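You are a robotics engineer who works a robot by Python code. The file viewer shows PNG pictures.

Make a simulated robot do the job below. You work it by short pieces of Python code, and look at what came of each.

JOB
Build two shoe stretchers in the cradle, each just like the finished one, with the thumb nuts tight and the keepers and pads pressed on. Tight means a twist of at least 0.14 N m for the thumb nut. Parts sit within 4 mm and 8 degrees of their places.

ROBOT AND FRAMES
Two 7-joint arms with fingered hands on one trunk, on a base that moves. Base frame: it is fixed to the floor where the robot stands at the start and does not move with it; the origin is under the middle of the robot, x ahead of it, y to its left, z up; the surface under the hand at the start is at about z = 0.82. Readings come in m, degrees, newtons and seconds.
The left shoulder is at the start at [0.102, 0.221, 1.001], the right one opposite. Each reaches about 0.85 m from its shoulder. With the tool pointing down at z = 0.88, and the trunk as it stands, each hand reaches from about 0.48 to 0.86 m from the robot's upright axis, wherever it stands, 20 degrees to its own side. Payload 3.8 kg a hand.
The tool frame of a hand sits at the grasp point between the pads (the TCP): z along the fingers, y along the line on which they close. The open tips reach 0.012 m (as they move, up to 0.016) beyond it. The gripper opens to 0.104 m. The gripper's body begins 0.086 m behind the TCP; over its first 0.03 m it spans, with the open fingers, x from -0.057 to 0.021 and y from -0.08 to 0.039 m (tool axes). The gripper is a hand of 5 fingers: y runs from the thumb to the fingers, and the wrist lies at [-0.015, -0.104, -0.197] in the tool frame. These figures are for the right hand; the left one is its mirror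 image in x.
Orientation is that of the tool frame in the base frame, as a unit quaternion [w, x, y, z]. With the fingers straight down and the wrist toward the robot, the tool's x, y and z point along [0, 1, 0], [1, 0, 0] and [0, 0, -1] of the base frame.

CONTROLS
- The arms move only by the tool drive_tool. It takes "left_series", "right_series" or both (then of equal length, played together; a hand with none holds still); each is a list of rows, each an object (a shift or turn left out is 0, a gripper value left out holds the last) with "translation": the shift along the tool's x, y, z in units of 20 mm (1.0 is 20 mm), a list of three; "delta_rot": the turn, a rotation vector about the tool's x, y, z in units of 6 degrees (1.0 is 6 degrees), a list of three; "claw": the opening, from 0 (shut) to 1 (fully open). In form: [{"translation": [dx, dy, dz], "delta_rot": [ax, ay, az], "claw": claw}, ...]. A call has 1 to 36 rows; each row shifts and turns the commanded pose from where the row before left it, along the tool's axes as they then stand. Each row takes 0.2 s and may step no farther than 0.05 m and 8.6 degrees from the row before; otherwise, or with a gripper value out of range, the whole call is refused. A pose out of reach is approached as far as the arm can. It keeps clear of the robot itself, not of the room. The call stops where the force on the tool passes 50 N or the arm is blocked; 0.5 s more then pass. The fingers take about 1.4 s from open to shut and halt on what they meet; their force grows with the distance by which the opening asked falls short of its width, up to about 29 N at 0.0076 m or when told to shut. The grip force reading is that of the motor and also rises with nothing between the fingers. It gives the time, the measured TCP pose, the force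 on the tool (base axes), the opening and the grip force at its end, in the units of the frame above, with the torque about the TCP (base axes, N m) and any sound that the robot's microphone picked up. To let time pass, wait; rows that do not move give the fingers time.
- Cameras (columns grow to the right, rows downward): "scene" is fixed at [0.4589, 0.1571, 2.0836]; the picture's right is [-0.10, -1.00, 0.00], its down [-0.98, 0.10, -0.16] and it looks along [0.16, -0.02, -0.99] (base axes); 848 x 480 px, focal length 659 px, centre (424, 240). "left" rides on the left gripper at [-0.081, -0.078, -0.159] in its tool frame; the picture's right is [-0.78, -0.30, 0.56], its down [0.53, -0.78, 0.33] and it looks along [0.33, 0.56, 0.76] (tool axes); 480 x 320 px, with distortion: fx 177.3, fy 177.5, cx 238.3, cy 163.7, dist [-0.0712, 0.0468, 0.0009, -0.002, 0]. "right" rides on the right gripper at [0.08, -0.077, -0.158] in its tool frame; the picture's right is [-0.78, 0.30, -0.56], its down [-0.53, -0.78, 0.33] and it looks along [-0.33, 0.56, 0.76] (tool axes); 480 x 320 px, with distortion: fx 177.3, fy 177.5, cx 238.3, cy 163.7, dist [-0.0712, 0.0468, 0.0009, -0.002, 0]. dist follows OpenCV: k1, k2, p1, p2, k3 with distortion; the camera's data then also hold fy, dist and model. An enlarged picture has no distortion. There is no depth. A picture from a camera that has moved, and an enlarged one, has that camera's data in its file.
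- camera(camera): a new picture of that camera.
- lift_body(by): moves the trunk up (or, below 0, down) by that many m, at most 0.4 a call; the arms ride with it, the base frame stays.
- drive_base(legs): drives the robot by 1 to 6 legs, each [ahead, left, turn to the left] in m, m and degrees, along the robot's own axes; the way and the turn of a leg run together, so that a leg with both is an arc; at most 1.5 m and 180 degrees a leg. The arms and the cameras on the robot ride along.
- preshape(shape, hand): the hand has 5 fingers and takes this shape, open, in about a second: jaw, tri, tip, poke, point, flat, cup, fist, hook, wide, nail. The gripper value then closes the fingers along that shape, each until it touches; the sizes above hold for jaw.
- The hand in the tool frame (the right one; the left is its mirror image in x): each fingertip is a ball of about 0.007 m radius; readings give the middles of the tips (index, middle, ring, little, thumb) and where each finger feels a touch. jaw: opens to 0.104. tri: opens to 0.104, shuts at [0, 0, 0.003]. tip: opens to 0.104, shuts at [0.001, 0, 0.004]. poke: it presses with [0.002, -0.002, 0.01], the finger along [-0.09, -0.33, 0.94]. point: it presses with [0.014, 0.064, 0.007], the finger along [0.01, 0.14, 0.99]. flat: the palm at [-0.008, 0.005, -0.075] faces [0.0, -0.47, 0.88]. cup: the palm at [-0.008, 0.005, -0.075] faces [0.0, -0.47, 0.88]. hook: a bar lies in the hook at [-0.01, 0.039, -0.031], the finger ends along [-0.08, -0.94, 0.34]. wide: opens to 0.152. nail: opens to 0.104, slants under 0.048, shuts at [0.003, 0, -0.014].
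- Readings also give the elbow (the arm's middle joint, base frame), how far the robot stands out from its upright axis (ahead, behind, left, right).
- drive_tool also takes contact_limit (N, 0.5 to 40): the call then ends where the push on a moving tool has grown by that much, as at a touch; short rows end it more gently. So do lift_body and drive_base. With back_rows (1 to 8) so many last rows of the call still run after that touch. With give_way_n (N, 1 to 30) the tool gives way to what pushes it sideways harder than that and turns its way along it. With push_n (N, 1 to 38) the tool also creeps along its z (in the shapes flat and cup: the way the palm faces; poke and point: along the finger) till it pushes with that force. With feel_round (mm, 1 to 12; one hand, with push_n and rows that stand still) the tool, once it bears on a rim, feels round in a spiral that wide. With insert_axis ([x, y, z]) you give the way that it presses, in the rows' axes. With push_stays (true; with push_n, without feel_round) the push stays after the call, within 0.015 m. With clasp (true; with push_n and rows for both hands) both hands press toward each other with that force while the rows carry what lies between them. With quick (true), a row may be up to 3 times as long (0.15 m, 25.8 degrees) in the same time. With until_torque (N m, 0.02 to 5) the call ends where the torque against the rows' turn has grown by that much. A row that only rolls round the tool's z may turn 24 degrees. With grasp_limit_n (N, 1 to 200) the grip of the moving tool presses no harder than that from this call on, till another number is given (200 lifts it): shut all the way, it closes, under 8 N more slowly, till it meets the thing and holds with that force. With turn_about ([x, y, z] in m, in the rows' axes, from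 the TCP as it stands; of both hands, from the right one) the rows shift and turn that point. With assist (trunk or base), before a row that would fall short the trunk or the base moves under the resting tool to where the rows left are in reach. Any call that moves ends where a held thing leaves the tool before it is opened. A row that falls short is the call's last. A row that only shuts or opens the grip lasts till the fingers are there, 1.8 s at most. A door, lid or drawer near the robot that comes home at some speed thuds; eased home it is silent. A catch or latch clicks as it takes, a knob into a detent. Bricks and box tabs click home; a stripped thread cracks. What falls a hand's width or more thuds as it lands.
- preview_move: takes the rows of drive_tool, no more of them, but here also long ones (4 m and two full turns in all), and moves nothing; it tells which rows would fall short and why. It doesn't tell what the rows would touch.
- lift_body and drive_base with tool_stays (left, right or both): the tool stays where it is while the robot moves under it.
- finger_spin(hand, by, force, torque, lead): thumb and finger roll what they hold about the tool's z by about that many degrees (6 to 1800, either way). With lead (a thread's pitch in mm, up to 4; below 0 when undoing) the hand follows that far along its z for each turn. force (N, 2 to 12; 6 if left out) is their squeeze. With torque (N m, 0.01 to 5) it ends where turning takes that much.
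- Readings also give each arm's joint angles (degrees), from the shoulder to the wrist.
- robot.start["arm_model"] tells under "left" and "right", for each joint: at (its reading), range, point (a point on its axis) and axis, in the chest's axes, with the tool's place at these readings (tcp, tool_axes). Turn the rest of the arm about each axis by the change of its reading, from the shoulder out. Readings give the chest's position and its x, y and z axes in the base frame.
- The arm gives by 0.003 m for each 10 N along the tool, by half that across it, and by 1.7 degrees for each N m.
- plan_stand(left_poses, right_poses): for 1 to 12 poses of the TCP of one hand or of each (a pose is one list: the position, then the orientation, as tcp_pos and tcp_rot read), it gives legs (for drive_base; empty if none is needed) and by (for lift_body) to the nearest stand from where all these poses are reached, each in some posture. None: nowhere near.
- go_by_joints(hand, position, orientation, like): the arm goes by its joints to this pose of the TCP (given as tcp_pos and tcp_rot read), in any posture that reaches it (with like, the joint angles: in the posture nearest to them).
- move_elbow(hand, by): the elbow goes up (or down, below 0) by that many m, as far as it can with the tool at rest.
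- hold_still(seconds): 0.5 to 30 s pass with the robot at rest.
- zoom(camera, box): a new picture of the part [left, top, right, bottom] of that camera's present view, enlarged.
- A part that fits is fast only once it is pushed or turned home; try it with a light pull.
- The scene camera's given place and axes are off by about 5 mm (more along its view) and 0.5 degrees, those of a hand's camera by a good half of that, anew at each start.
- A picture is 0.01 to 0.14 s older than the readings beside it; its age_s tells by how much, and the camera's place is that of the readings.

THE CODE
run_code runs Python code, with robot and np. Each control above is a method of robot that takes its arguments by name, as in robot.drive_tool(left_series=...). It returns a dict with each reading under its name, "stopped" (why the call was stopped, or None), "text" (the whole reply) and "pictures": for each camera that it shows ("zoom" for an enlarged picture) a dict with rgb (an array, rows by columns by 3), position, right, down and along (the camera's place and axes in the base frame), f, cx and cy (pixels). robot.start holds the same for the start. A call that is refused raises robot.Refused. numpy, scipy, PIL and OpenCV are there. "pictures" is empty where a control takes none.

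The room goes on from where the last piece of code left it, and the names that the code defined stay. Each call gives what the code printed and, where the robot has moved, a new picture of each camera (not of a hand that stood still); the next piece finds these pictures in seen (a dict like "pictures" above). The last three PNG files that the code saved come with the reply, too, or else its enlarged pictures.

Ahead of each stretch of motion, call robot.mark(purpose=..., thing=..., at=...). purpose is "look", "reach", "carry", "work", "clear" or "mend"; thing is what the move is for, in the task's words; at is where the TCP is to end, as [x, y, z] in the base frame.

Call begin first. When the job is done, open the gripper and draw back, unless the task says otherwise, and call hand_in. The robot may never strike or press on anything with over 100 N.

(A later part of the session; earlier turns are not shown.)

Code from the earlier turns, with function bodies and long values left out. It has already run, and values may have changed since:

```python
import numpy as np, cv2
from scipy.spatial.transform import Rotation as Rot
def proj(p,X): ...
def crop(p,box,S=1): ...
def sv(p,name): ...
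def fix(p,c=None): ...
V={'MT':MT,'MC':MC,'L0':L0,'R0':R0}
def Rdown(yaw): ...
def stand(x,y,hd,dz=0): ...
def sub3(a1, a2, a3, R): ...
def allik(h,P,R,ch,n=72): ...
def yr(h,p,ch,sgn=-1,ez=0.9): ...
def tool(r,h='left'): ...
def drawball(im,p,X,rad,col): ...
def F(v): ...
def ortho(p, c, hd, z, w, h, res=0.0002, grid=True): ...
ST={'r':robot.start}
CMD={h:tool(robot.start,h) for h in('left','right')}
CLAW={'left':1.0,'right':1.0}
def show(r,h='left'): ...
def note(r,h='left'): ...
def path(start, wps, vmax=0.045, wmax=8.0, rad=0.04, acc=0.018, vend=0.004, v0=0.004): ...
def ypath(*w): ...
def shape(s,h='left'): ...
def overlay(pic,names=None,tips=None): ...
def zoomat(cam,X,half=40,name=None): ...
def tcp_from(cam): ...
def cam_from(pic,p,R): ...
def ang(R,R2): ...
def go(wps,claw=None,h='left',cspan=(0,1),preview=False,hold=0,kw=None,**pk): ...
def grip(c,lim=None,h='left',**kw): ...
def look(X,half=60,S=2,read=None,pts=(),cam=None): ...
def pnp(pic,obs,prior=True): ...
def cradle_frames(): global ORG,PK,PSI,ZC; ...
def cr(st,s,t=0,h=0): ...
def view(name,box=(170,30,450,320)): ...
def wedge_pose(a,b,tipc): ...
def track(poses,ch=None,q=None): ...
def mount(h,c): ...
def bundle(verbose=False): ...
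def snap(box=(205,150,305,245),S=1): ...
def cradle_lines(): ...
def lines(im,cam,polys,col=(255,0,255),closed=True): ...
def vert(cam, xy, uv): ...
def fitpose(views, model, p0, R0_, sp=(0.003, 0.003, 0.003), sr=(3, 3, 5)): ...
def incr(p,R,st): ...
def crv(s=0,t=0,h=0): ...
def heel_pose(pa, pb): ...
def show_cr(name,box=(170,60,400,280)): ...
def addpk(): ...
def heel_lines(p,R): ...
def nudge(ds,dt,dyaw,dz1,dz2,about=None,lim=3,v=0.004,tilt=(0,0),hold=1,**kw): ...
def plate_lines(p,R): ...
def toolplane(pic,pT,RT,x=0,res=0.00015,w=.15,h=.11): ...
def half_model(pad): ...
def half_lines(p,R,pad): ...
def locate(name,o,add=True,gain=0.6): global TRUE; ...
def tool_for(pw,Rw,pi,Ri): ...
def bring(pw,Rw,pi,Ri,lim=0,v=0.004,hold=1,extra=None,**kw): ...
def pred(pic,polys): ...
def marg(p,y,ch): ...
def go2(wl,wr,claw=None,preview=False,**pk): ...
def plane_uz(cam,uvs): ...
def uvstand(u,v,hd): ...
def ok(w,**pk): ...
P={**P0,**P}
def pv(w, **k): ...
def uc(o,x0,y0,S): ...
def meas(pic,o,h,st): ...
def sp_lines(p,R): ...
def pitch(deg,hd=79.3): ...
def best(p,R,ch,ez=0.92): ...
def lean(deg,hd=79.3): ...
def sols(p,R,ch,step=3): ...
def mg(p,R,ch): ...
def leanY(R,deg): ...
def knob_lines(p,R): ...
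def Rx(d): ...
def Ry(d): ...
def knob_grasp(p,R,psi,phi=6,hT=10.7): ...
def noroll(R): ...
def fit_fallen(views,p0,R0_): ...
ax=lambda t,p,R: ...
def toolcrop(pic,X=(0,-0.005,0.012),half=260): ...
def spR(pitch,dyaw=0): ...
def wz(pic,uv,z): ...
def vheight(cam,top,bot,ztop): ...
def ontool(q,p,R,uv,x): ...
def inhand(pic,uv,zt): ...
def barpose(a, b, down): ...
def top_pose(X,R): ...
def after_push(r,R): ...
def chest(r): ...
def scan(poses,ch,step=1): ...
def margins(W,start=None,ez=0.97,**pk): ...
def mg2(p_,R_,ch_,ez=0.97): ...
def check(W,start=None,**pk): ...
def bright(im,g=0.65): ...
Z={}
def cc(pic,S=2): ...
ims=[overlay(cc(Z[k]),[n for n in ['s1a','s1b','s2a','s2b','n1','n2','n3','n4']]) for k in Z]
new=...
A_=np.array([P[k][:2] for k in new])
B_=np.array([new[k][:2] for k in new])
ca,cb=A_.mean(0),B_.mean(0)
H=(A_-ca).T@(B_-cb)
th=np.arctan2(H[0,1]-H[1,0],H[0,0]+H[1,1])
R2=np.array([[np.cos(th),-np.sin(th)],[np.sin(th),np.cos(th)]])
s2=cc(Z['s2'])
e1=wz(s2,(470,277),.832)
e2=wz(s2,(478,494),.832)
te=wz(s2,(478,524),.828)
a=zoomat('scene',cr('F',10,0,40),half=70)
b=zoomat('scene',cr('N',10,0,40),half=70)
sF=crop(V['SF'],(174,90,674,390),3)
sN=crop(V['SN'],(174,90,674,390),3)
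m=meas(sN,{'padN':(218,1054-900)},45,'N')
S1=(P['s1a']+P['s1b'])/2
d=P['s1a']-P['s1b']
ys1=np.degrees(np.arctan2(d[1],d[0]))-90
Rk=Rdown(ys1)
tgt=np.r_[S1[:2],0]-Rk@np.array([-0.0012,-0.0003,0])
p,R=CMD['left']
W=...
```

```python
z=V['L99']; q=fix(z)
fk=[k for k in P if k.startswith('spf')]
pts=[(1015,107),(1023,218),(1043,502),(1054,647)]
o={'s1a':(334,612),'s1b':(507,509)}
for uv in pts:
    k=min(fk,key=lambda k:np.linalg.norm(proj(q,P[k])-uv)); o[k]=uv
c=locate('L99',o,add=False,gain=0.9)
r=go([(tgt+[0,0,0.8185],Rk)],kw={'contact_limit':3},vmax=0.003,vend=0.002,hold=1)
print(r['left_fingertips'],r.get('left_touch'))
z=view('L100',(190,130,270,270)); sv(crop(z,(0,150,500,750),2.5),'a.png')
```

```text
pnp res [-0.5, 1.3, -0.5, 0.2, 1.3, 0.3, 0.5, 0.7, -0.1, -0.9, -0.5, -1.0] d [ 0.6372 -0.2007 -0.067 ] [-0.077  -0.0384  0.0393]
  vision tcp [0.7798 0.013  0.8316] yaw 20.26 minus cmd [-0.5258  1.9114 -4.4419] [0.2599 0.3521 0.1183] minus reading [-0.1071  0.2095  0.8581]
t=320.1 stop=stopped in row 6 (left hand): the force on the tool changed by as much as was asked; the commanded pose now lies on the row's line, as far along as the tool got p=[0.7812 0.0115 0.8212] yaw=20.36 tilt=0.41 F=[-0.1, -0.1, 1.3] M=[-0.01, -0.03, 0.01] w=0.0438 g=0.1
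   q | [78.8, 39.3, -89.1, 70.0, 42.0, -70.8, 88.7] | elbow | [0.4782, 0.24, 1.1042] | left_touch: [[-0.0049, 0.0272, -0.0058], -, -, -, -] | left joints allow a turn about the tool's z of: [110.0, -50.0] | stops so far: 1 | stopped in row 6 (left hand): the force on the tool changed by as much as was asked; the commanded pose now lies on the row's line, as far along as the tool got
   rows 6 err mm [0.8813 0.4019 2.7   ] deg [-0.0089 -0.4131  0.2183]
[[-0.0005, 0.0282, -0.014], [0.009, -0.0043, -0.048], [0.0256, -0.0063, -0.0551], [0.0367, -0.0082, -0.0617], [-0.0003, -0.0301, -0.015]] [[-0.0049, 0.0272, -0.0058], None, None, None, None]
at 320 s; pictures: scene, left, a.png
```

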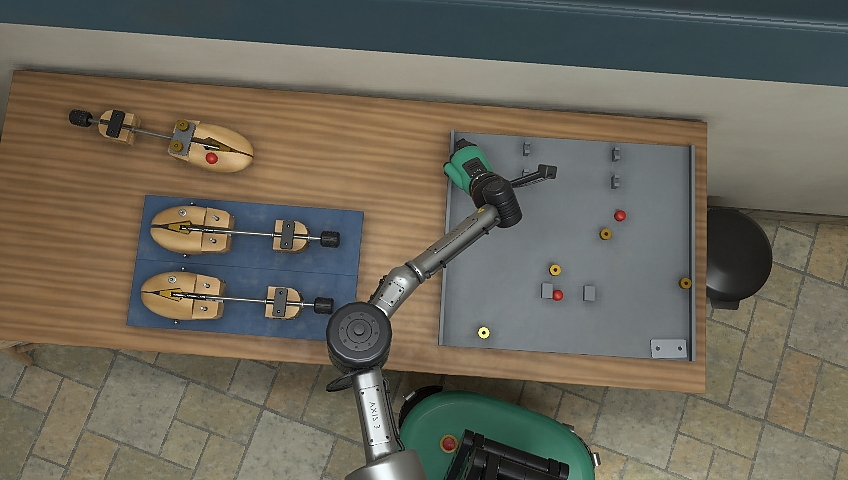

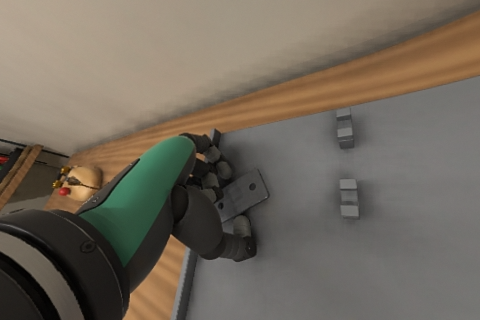

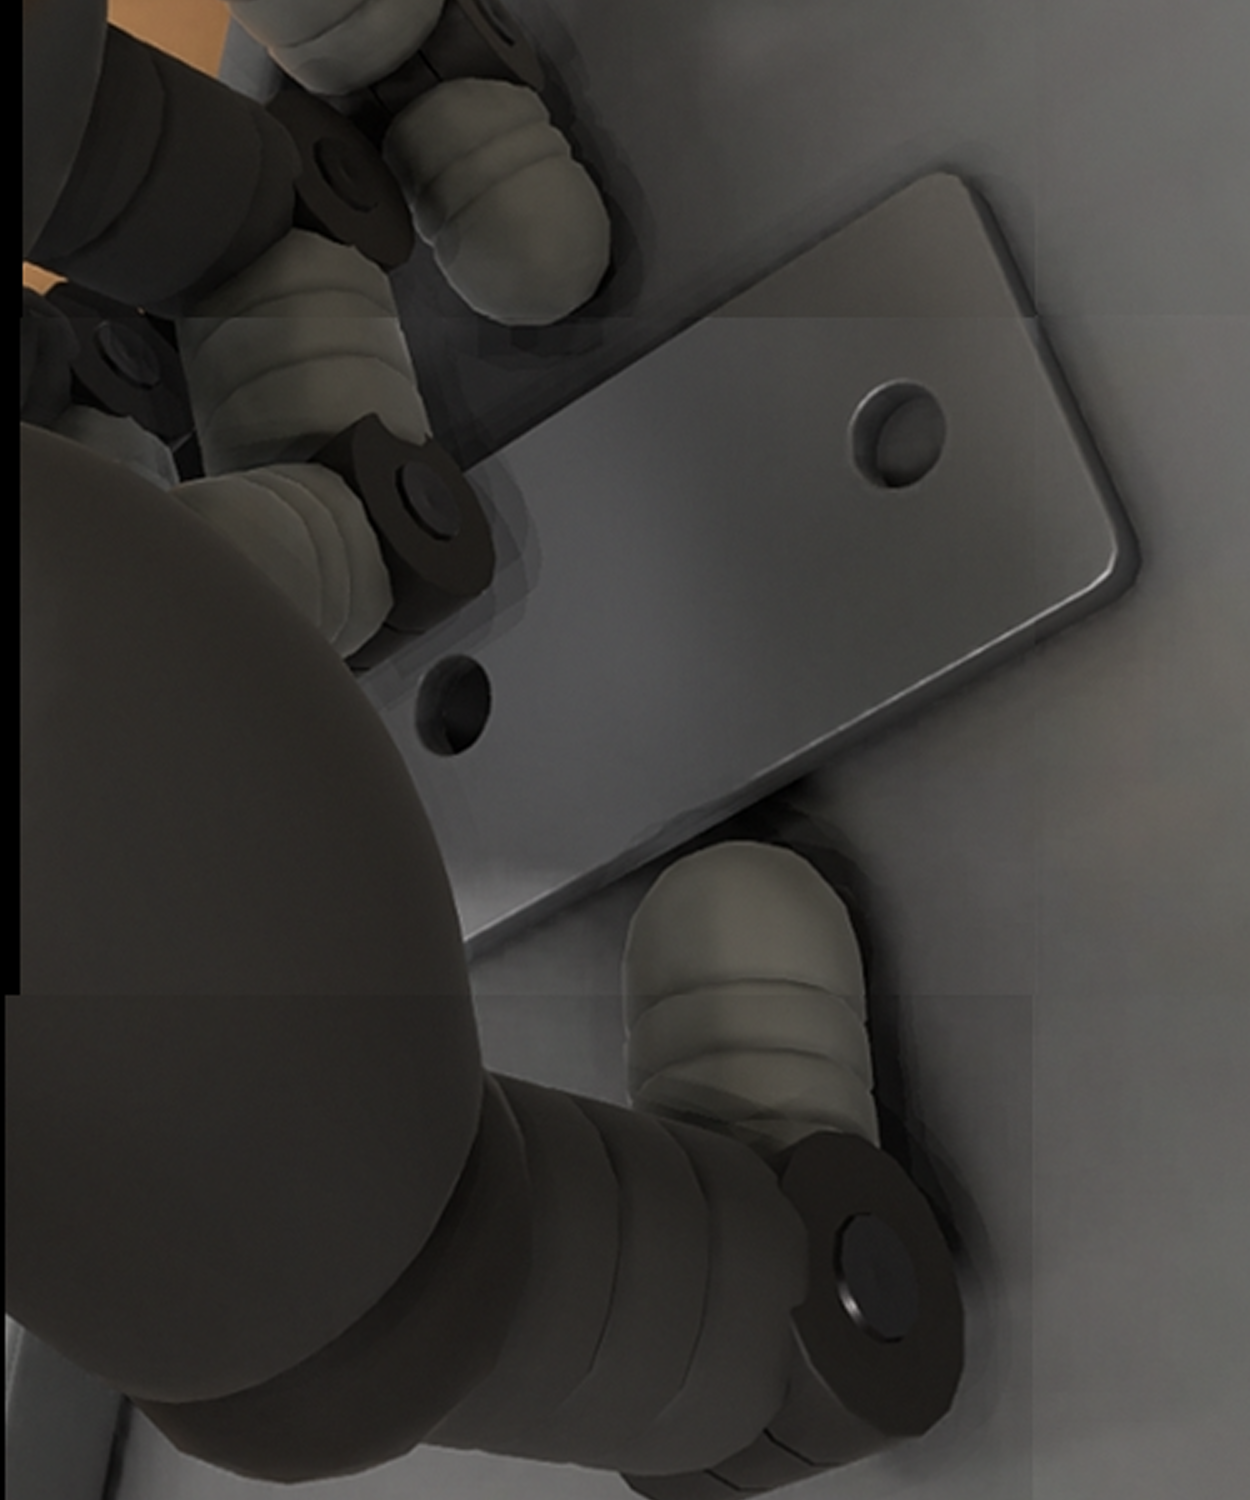

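```python
r=robot.drive_tool(left_series=[{},{},{'claw':0.0},{},{}],push_n=3,grasp_limit_n=6); CLAW['left']=0.0; note(r); print(r['left_fingertips'],r.get('left_touch'))
after_push(r,Rk)
z=view('L101',(190,130,270,270)); sv(bright(crop(z,(0,150,500,750),2.5)['rgb']),'a.png')
```

```text
t=321.6 stop=None p=[0.7818 0.0109 0.8214] yaw=20.36 tilt=0.41 F=[-2.4, 0.2, 3.3] M=[-0.02, -0.01, 0.01] w=0.03 g=5.4
   q | [78.7, 39.1, -89.1, 69.7, 41.9, -70.7, 88.7] | elbow | [0.479, 0.2371, 1.1025] | left_mean force: [0.24, 0.49, 2.35] | left_touch: [[-0.0019, 0.0151, -0.0086], -, -, -, [-0.0001, -0.0182, -0.0102]] | right_mean force: [0.25, -0.01, 0.12] | left joints allow a turn about the tool's z of: [110.0, -50.0] | stops so far: 1
[[-0.0022, 0.0204, -0.0141], [0.009, -0.0043, -0.048], [0.0258, -0.0072, -0.0557], [0.0367, -0.0082, -0.0617], [-0.0019, -0.0253, -0.0154]] [[-0.0019, 0.0151, -0.0086], None, None, None, [-0.0001, -0.0182, -0.0102]]
at 322 s; pictures: scene, left, a.png
```

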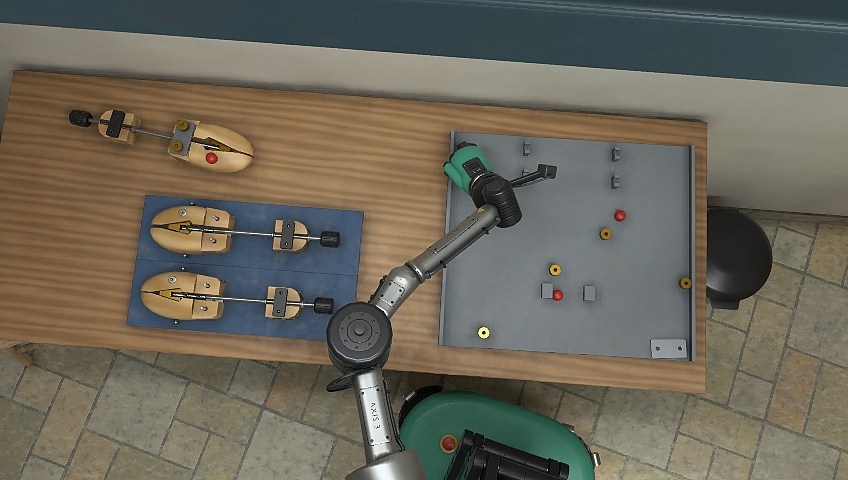

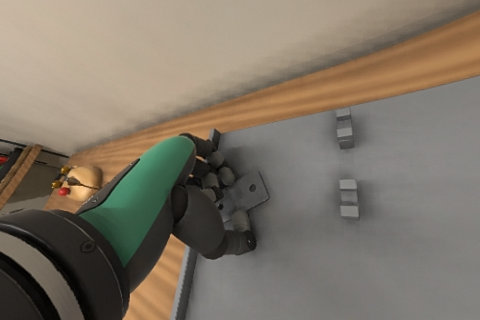

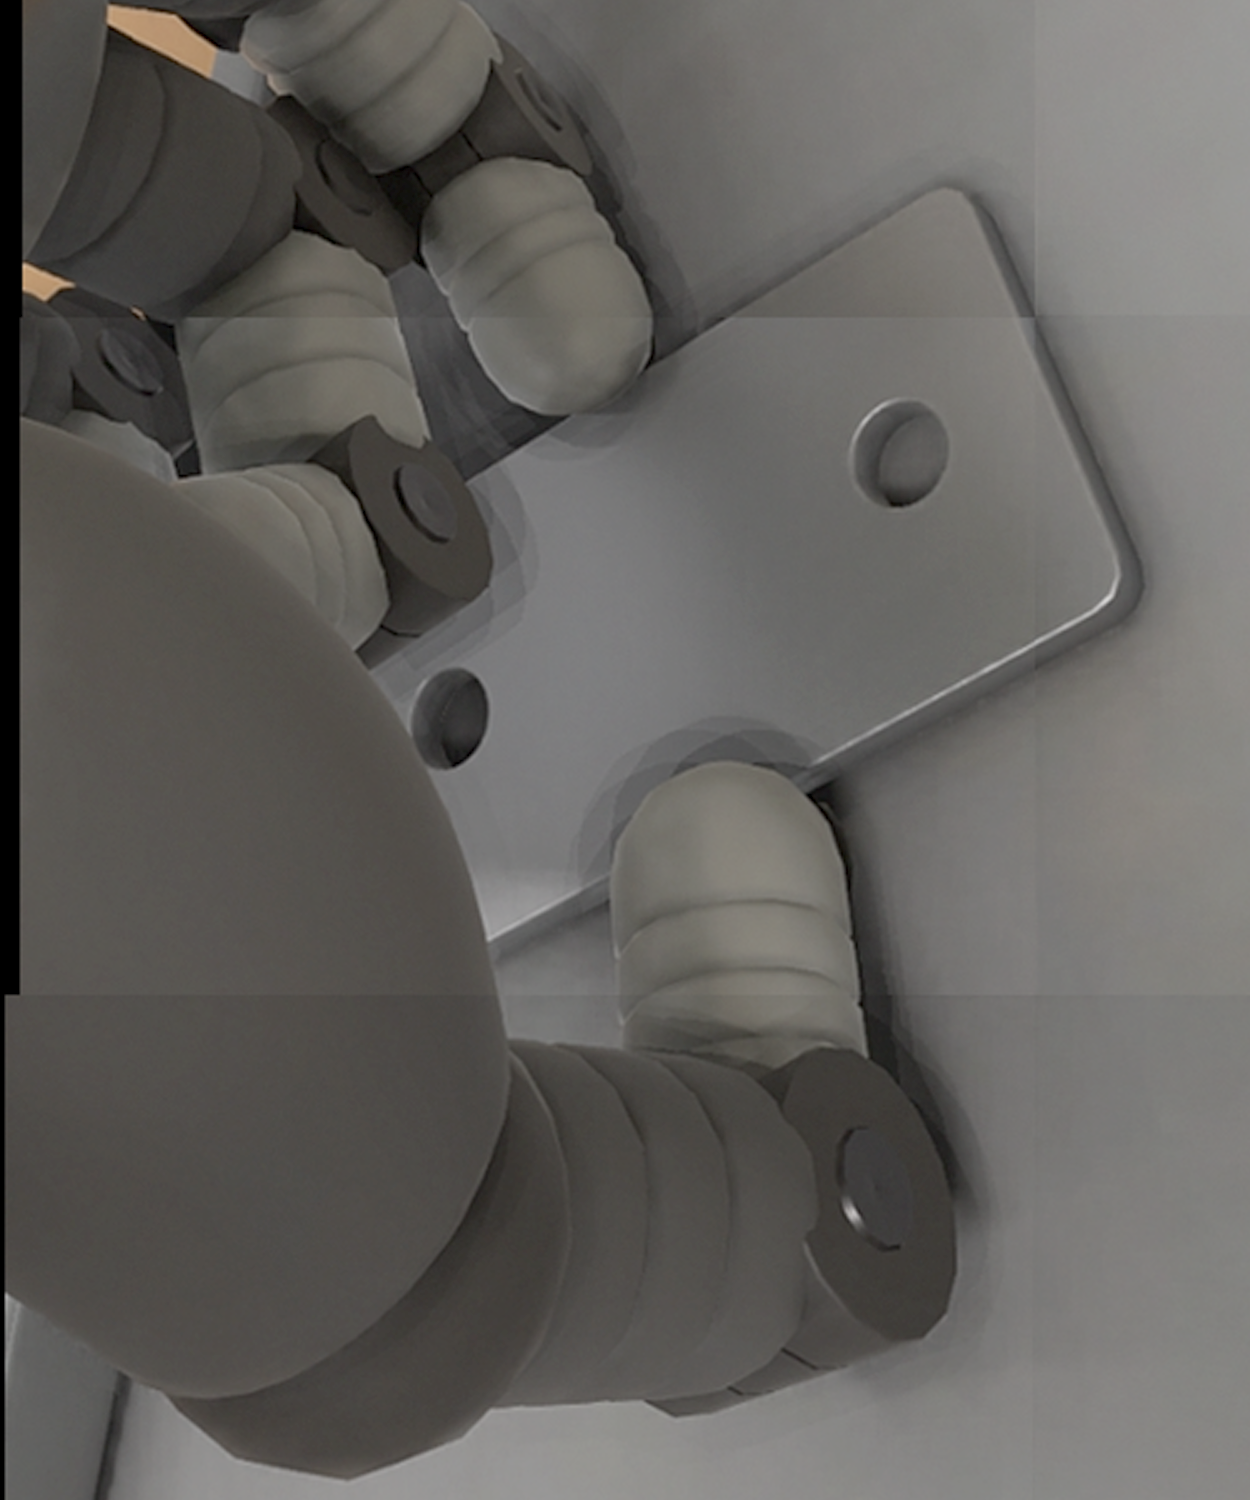

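```python
p,R=CMD['left']
robot.mark(purpose='carry',thing='strap',at=cr('F',0,0.5,37).tolist())
r=go([(p+[0,0,0.016],R)],vmax=0.008,acc=0.006,hold=2); print(r['left_fingertips'],r.get('left_touch'))
z=view('L102',(190,130,270,270)); sv(bright(crop(z,(0,150,500,750),2.5)['rgb']),'a.png')
```

```text
t=322.9 stop=None p=[0.7805 0.0109 0.8351] yaw=20.36 tilt=0.26 F=[0.3, 0.4, 0.1] M=[0.01, 0.04, 0.03] w=0.0275 g=5.9
   q | [79.6, 40.0, -88.3, 71.3, 42.4, -72.4, 87.9] | elbow | [0.4788, 0.2379, 1.109] | left_mean force: [-0.04, -0.16, -0.52] | left_touch: [[0.0017, 0.0166, -0.0081], -, -, -, [0.0017, -0.0182, -0.0073]] | right_mean force: [-0.12, 0.01, 0.05] | left joints allow a turn about the tool's z of: [110.0, -50.0] | stops so far: 1
   rows 5 err mm [-1.636  0.028 -1.376] deg [-0.0373 -0.2535  0.2183]
[[-0.0019, 0.0194, -0.0127], [0.0089, -0.0029, -0.059], [0.0251, -0.0053, -0.0645], [0.0377, -0.0059, -0.0705], [-0.002, -0.0236, -0.0138]] [[0.0017, 0.0166, -0.0081], None, None, None, [0.0017, -0.0182, -0.0073]]
at 323 s; pictures: scene, left, a.png
```

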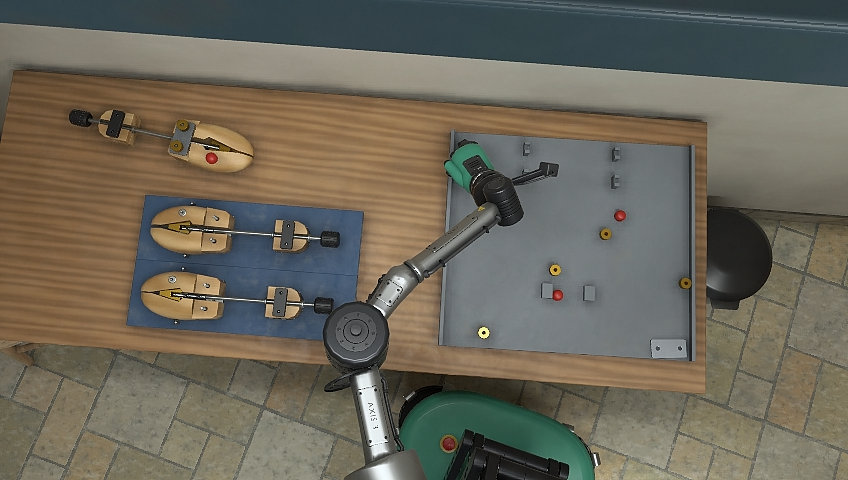

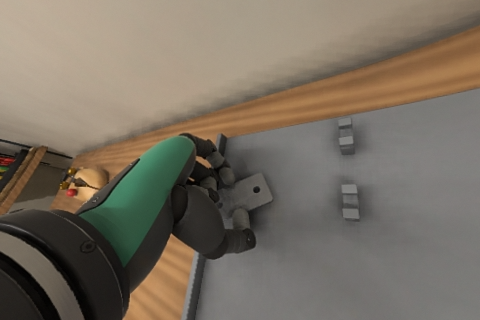

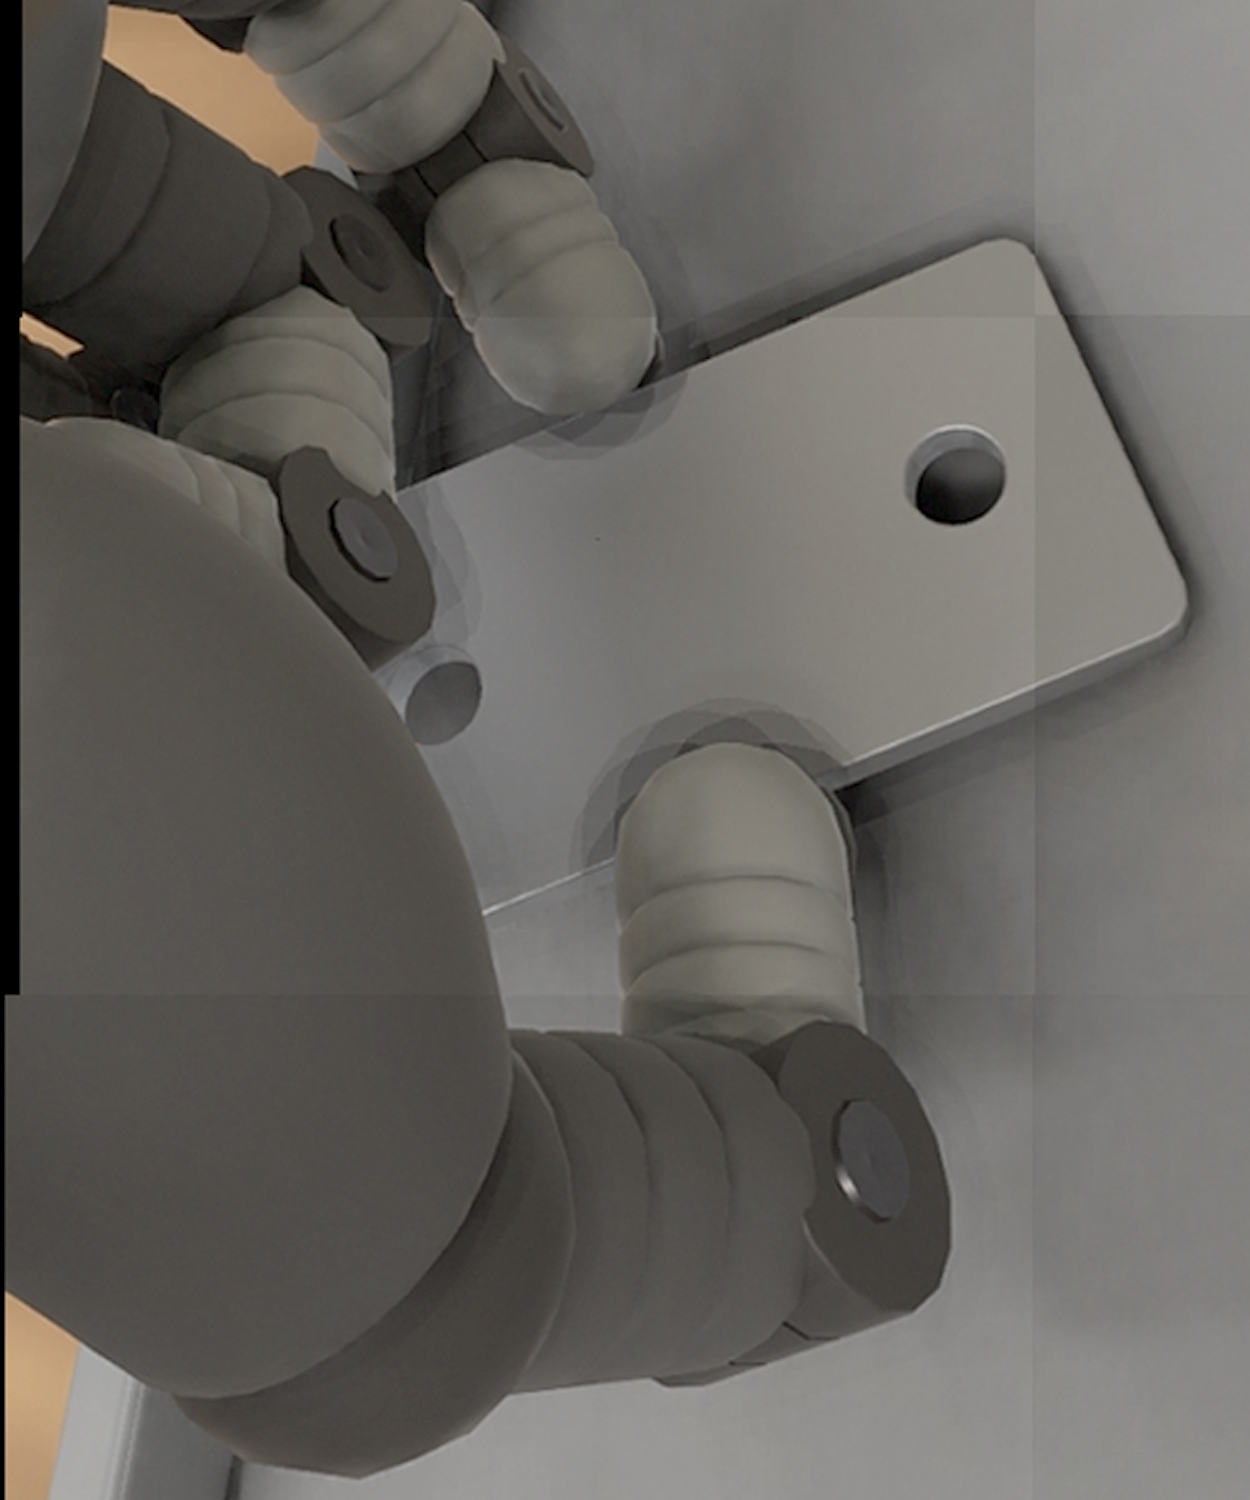

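```python
u0=uc({'n':(898,452),'f':(450,718),'c1':(1118,580),'c2':(955,188)},0,150,2.5)
X={k:inhand(V['L101'],u0[k],-.0106) for k in u0}; print(np.linalg.norm(X['n']-X['f']))
p0_,R0_=barpose(X['n'],X['f'],[0,0,1]); SM={k:R0_.T@(X[k]-p0_)*1000 for k in X}; print(p0_,R0_,SM)
z=V['L102']; q=fix(z); pt,Rt=tool(z['read'])
oo=uc({'n':(955,474),'f':(438,692),'c1':(1187,603),'c2':(1015,241)},0,150,2.5)
pw,Rw=fitpose([(q,oo)],SM,pt+Rt@(p0_+[0,0,.002]),Rt@R0_@Rx(-15),sp=(.002,.001,.001),sr=(20,20,3))
print('in hand',Rt.T@(pw-pt)*1000,np.degrees(Rot.from_matrix(R0_.T@Rt.T@Rw).as_rotvec()))
for e in ([17,33,-4],[-17,33,-4],[0,-33,-4]): print(e,pw+Rw@np.array(e)/1000)
print(pt)
# nails close up
sv(np.hstack([bright(crop(z,(160,200,320,360),5)['rgb']),bright(crop(z,(230,420,390,580),5)['rgb'])]),'a.png')
```

```text
0.04177491706638782
[-0.0006 -0.004  -0.0106] [[ 0.0123 -0.9999  0.    ]
 [-0.9999 -0.0123  0.    ]
 [ 0.      0.     -1.    ]] {'n': array([-0.    , 20.8875,  0.    ]), 'f': array([  0.    , -20.8875,   0.    ]), 'c1': array([15.8001, 31.9788,  0.    ]), 'c2': array([-15.5718,  32.3243,   0.    ])}
fit res [0.3, -0.6, -0.4, 0.4, -0.2, 0.2, 0.2, 0.0]
  shift [ 3.444  -0.3117 -0.8048] turn [7.0132 0.2039 1.5188] sd [0.23 0.33 0.61] [1.86 1.3  0.48]
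in hand [-2.0567 -0.8555 -7.7797] [-21.6764   1.968    1.7679]
[17, 33, -4] [ 0.7756 -0.0245  0.8263]
[-17, 33, -4] [ 0.8074 -0.0123  0.8278]
[0, -33, -4] [0.7685 0.0386 0.8513]
[0.7805 0.0109 0.8351]
at 323 s; pictures: a.png
```

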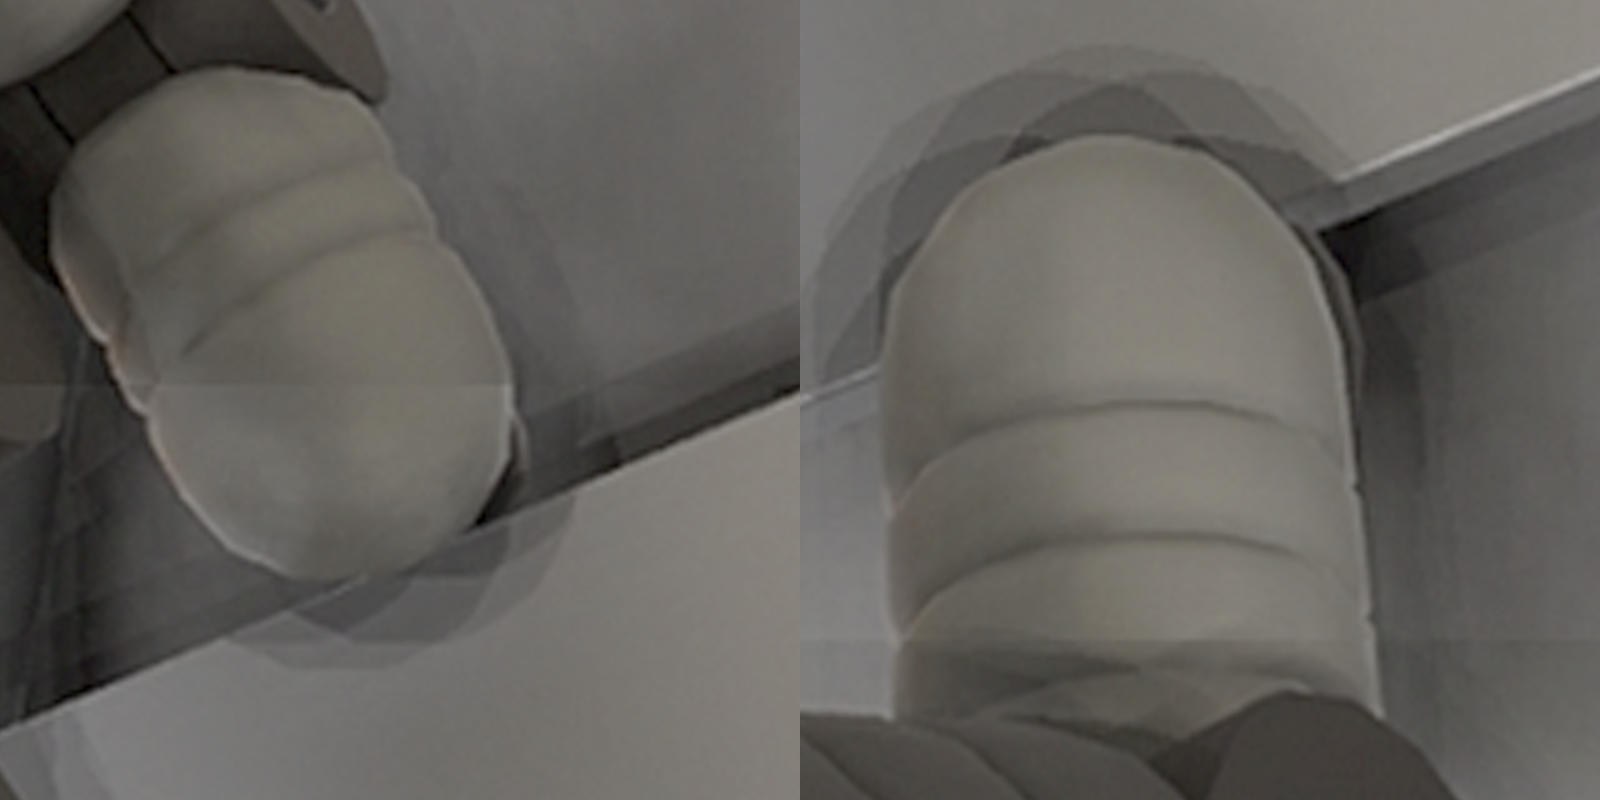

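```python
p,R=CMD['left']; q1=p-[0,0,0.0127]; q2=q1+R@[-0.007,0,0]
robot.mark(purpose='mend',thing='strap',at=q2.tolist())
r=go([(q1,R)],kw={'contact_limit':3},vmax=0.004,vend=0.002,hold=1); print(r['left_fingertips'],r.get('left_touch'))
z=view('L103',(190,130,270,270)); sv(bright(crop(z,(0,150,500,750),2.5)['rgb']),'a.png')
```

```text
t=324.1 stop=None p=[0.7811 0.0119 0.8238] yaw=20.36 tilt=0.26 F=[-0.1, 0.2, 0.0] M=[0.03, 0.0, -0.01] w=0.027 g=6.0
   q | [78.5, 39.3, -88.5, 70.1, 41.7, -71.2, 88.4] | elbow | [0.4756, 0.2401, 1.102] | left_touch: [[0.0006, 0.0163, -0.0078], -, -, -, [0.0002, -0.0181, -0.0075]] | left joints allow a turn about the tool's z of: [110.0, -50.0] | stops so far: 1
   rows 5 err mm [-1.036  1.028  0.024] deg [-0.0373 -0.2535  0.2183]
[[-0.0019, 0.0194, -0.0127], [0.009, -0.0017, -0.0591], [0.0249, -0.0061, -0.0646], [0.0372, -0.0052, -0.07], [-0.0027, -0.0234, -0.0141]] [[0.0006, 0.0163, -0.0078], None, None, None, [0.0002, -0.0181, -0.0075]]
at 324 s; pictures: scene, left, a.png
```

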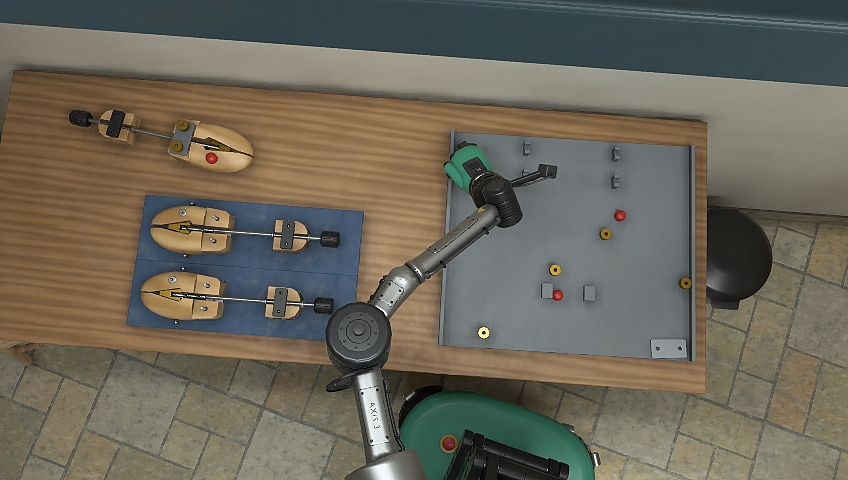

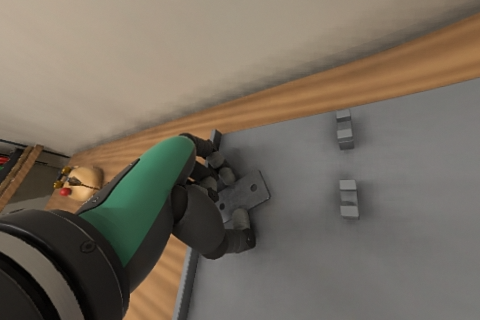

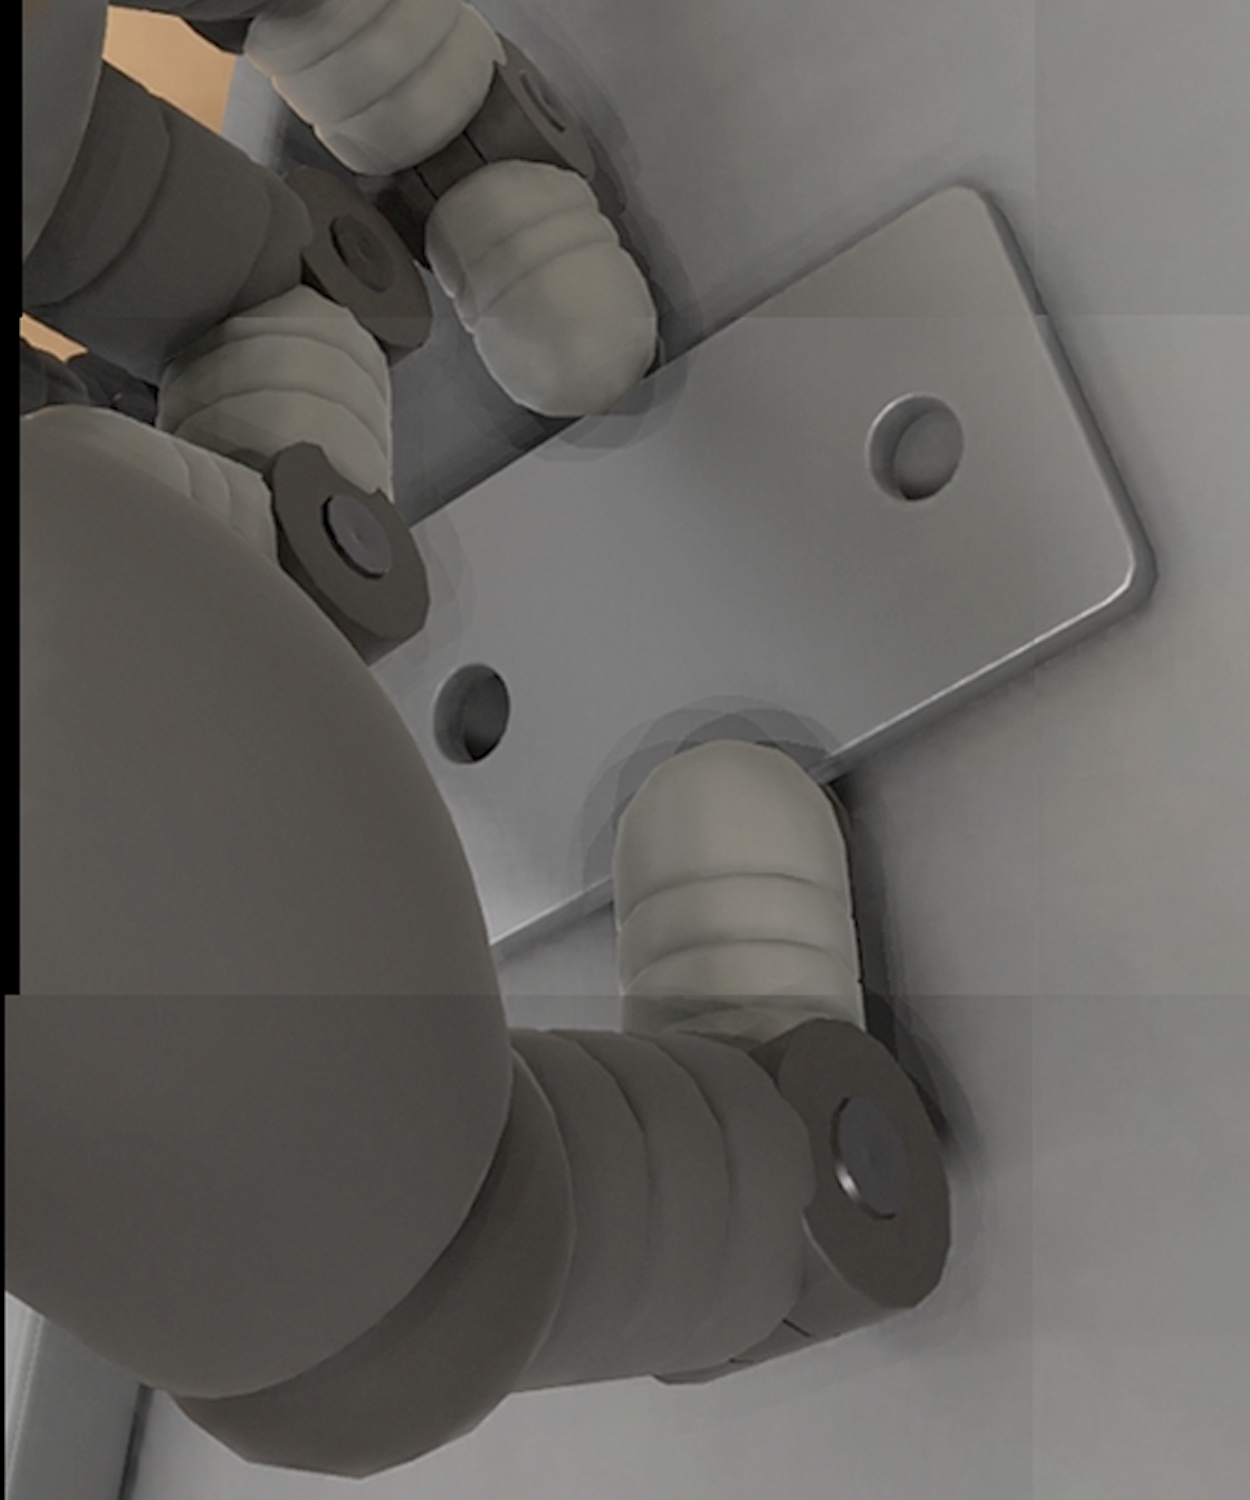

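```python
z=V['L103']; q=fix(z); pt,Rt=tool(z['read'])
oo=uc({'n':(914,446),'f':(471,713),'c1':(1134,574),'c2':(970,187)},0,150,2.5)
pw,Rw=fitpose([(q,oo)],SM,pt+Rt@(p0_+[0,0,.002]),Rt@R0_,sp=(.003,.003,.001),sr=(5,5,3))
print('in hand',Rt.T@(pw-pt)*1000,np.degrees(Rot.from_matrix(R0_.T@Rt.T@Rw).as_rotvec()),pw)
Ts=[]
for i in range(6):
    rr=robot.camera(camera='left'); 
print(rr.keys())
o={}
sv(np.hstack([bright(crop(z,(160,200,320,360),5)['rgb']),bright(crop(z,(230,420,390,580),5)['rgb'])]),'a.png')
```

```text
fit res [0.3, 0.7, -0.0, -0.1, -0.1, -0.3, -0.1, -0.2]
  shift [ 2.2293 -1.103   0.1299] turn [ 0.0179 -0.2758  0.117 ] sd [0.25 0.42 0.66] [0.72 0.89 0.29]
in hand [-2.3779 -2.2661 -8.7194] [0.0754 0.266  0.1167] [0.7798 0.0089 0.8325]
dict_keys(['stopped', 'text', 'taken', 'pictures'])
at 324 s; pictures: a.png
```

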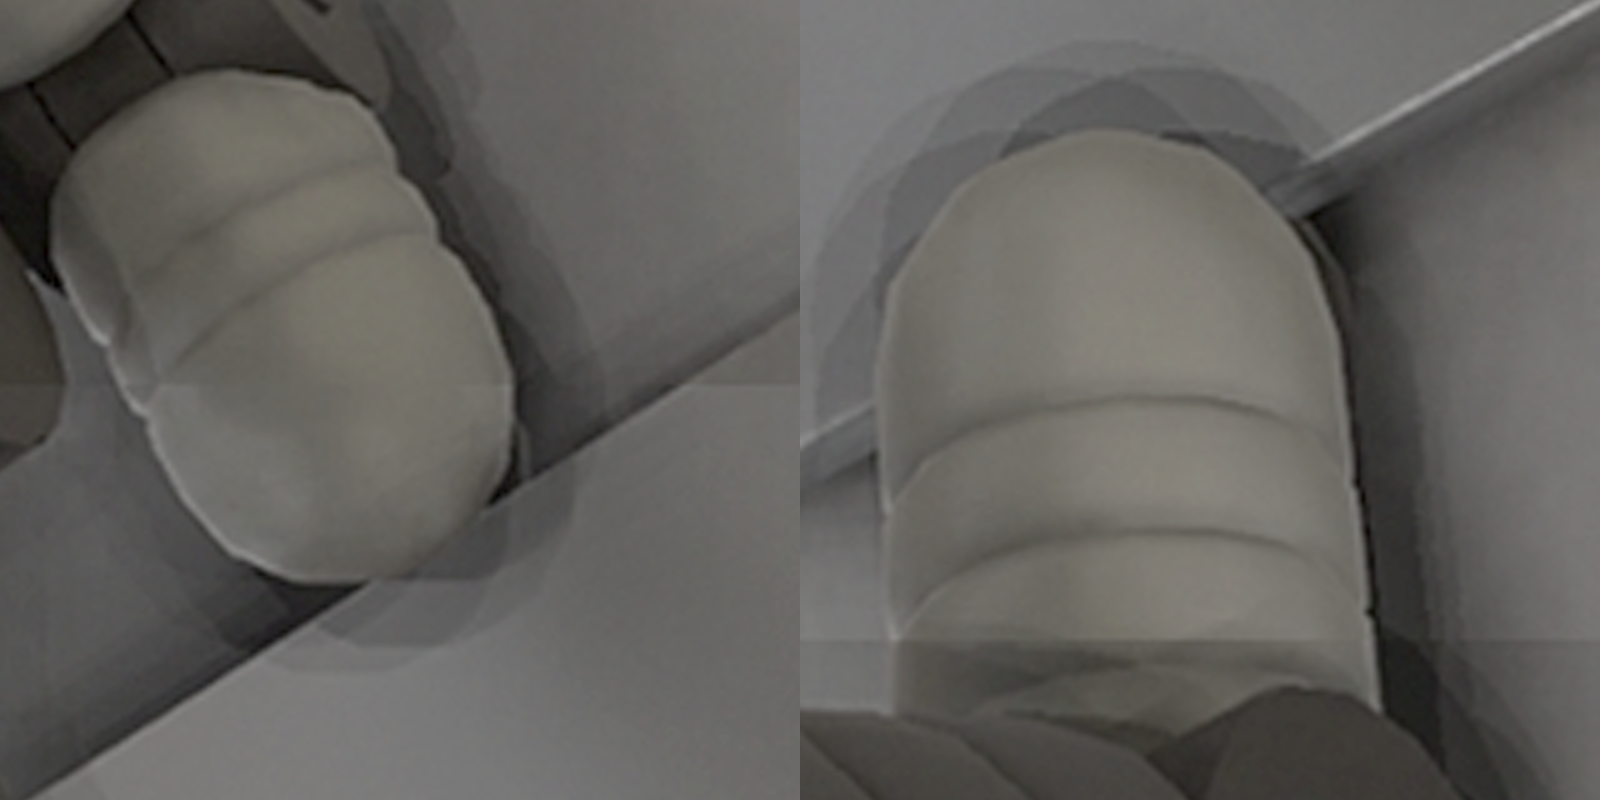

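```python
p,R=CMD['left']; q2=p+R@[-0.0075,0,0]-[0,0,0.0016]
r=grip(0.375)
r=go([(q2,R)],vmax=0.005,hold=1); print(r['left_fingertips'],r.get('left_touch'))
r=robot.drive_tool(left_series=[{'claw':0.0},{},{},{}],grasp_limit_n=6.5); CLAW['left']=0.0; note(r); print(r['left_fingertips'],r.get('left_touch'))
z=view('L104',(190,130,270,270)); sv(bright(crop(z,(0,150,500,750),2.5)['rgb']),'b.png')
t=r.get('left_touch')
if t and t[0] and t[4] and r['left_gripper_width']>0.026:
    robot.mark(purpose='carry',thing='strap',at=cr('F',0,0.5,37).tolist())
    r=go([(q2+[0,0,0.018],R)],vmax=0.008,acc=0.006,hold=2); print(r['left_fingertips'],r.get('left_touch'))
    z=view('L105',(190,130,270,270)); sv(bright(crop(z,(0,150,500,750),2.5)['rgb']),'a.png')
```

```text
t=325.6 stop=None p=[0.7811 0.0121 0.8237] yaw=20.36 tilt=0.26 F=[-0.2, -0.8, 0.1] M=[-0.02, -0.04, -0.01] w=0.0402 g=0.1
   q | [78.5, 39.3, -88.5, 70.1, 41.8, -71.2, 88.3] | elbow | [0.4756, 0.2401, 1.102] | left_mean force: [-0.17, 0.1, -0.1] | right_mean force: [0.0, 0.1, -0.04] | left joints allow a turn about the tool's z of: [110.0, -50.0] | stops so far: 1
   tips [[-0.0004, 0.026, -0.0128], [0.0092, -0.0042, -0.0484], [-0.0013, -0.0286, -0.0156]]
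t=326.7 stop=None p=[0.7834 0.0052 0.8219] yaw=20.36 tilt=0.26 F=[-0.1, -0.3, -0.5] M=[-0.02, 0.04, -0.01] w=0.0404 g=0.0
   q | [78.5, 37.8, -88.3, 68.2, 41.7, -71.0, 88.1] | elbow | [0.4808, 0.2303, 1.1022] | left joints allow a turn about the tool's z of: [100.0, -40.0] | stops so far: 1
   rows 3 err mm [-1.319   1.3692 -0.276 ] deg [-0.0373 -0.2535  0.2183]
[[-0.0019, 0.0256, -0.0141], [0.0096, -0.0038, -0.0474], [0.025, -0.0076, -0.0545], [0.0355, -0.0078, -0.0627], [-0.0013, -0.0286, -0.0156]] None
t=328.6 stop=None p=[0.7834 0.005  0.8221] yaw=20.36 tilt=0.26 F=[0.1, -0.4, 2.0] M=[0.01, 0.04, -0.01] w=0.0288 g=6.0
   q | [78.5, 37.7, -88.3, 68.1, 41.8, -71.0, 88.0] | elbow | [0.4808, 0.2303, 1.1022] | left_mean force: [-0.12, 0.0, 1.22] | left_touch: [[0.0003, 0.0161, -0.009], -, -, -, [0.0004, -0.0183, -0.0071]] | right_mean force: [0.03, -0.08, -0.08] | left joints allow a turn about the tool's z of: [100.0, -40.0] | stops so far: 1
[[-0.0026, 0.0208, -0.0135], [0.0093, -0.0045, -0.0577], [0.0245, -0.0063, -0.0644], [0.0351, -0.0069, -0.0693], [-0.001, -0.0228, -0.0152]] [[0.0003, 0.0161, -0.009], None, None, None, [0.0004, -0.0183, -0.0071]]
t=329.8 stop=None p=[0.7831 0.0047 0.8401] yaw=20.36 tilt=0.26 F=[0.0, -0.6, -0.6] M=[0.0, 0.01, -0.02] w=0.0286 g=6.9
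   q | [79.7, 38.8, -87.3, 70.1, 42.3, -73.0, 87.2] | elbow | [0.479, 0.2347, 1.1091] | left_mean force: [0.1, 0.04, -0.7] | left_touch: [[0.0011, 0.0158, -0.0078], -, -, -, [0.0012, -0.0182, -0.0062]] | right_mean force: [0.44, -0.34, -0.05] | left joints allow a turn about the tool's z of: [110.0, -50.0] | stops so far: 1
   rows 5 err mm [-1.619   0.8692 -0.076 ] deg [-0.0373 -0.2535  0.2183]
[[-0.0026, 0.0208, -0.0135], [0.0087, -0.003, -0.0582], [0.0256, -0.0041, -0.0645], [0.0362, -0.0068, -0.0711], [-0.001, -0.0228, -0.0152]] [[0.0011, 0.0158, -0.0078], None, None, None, [0.0012, -0.0182, -0.0062]]
at 330 s; pictures: scene, left, b.png, a.png
```

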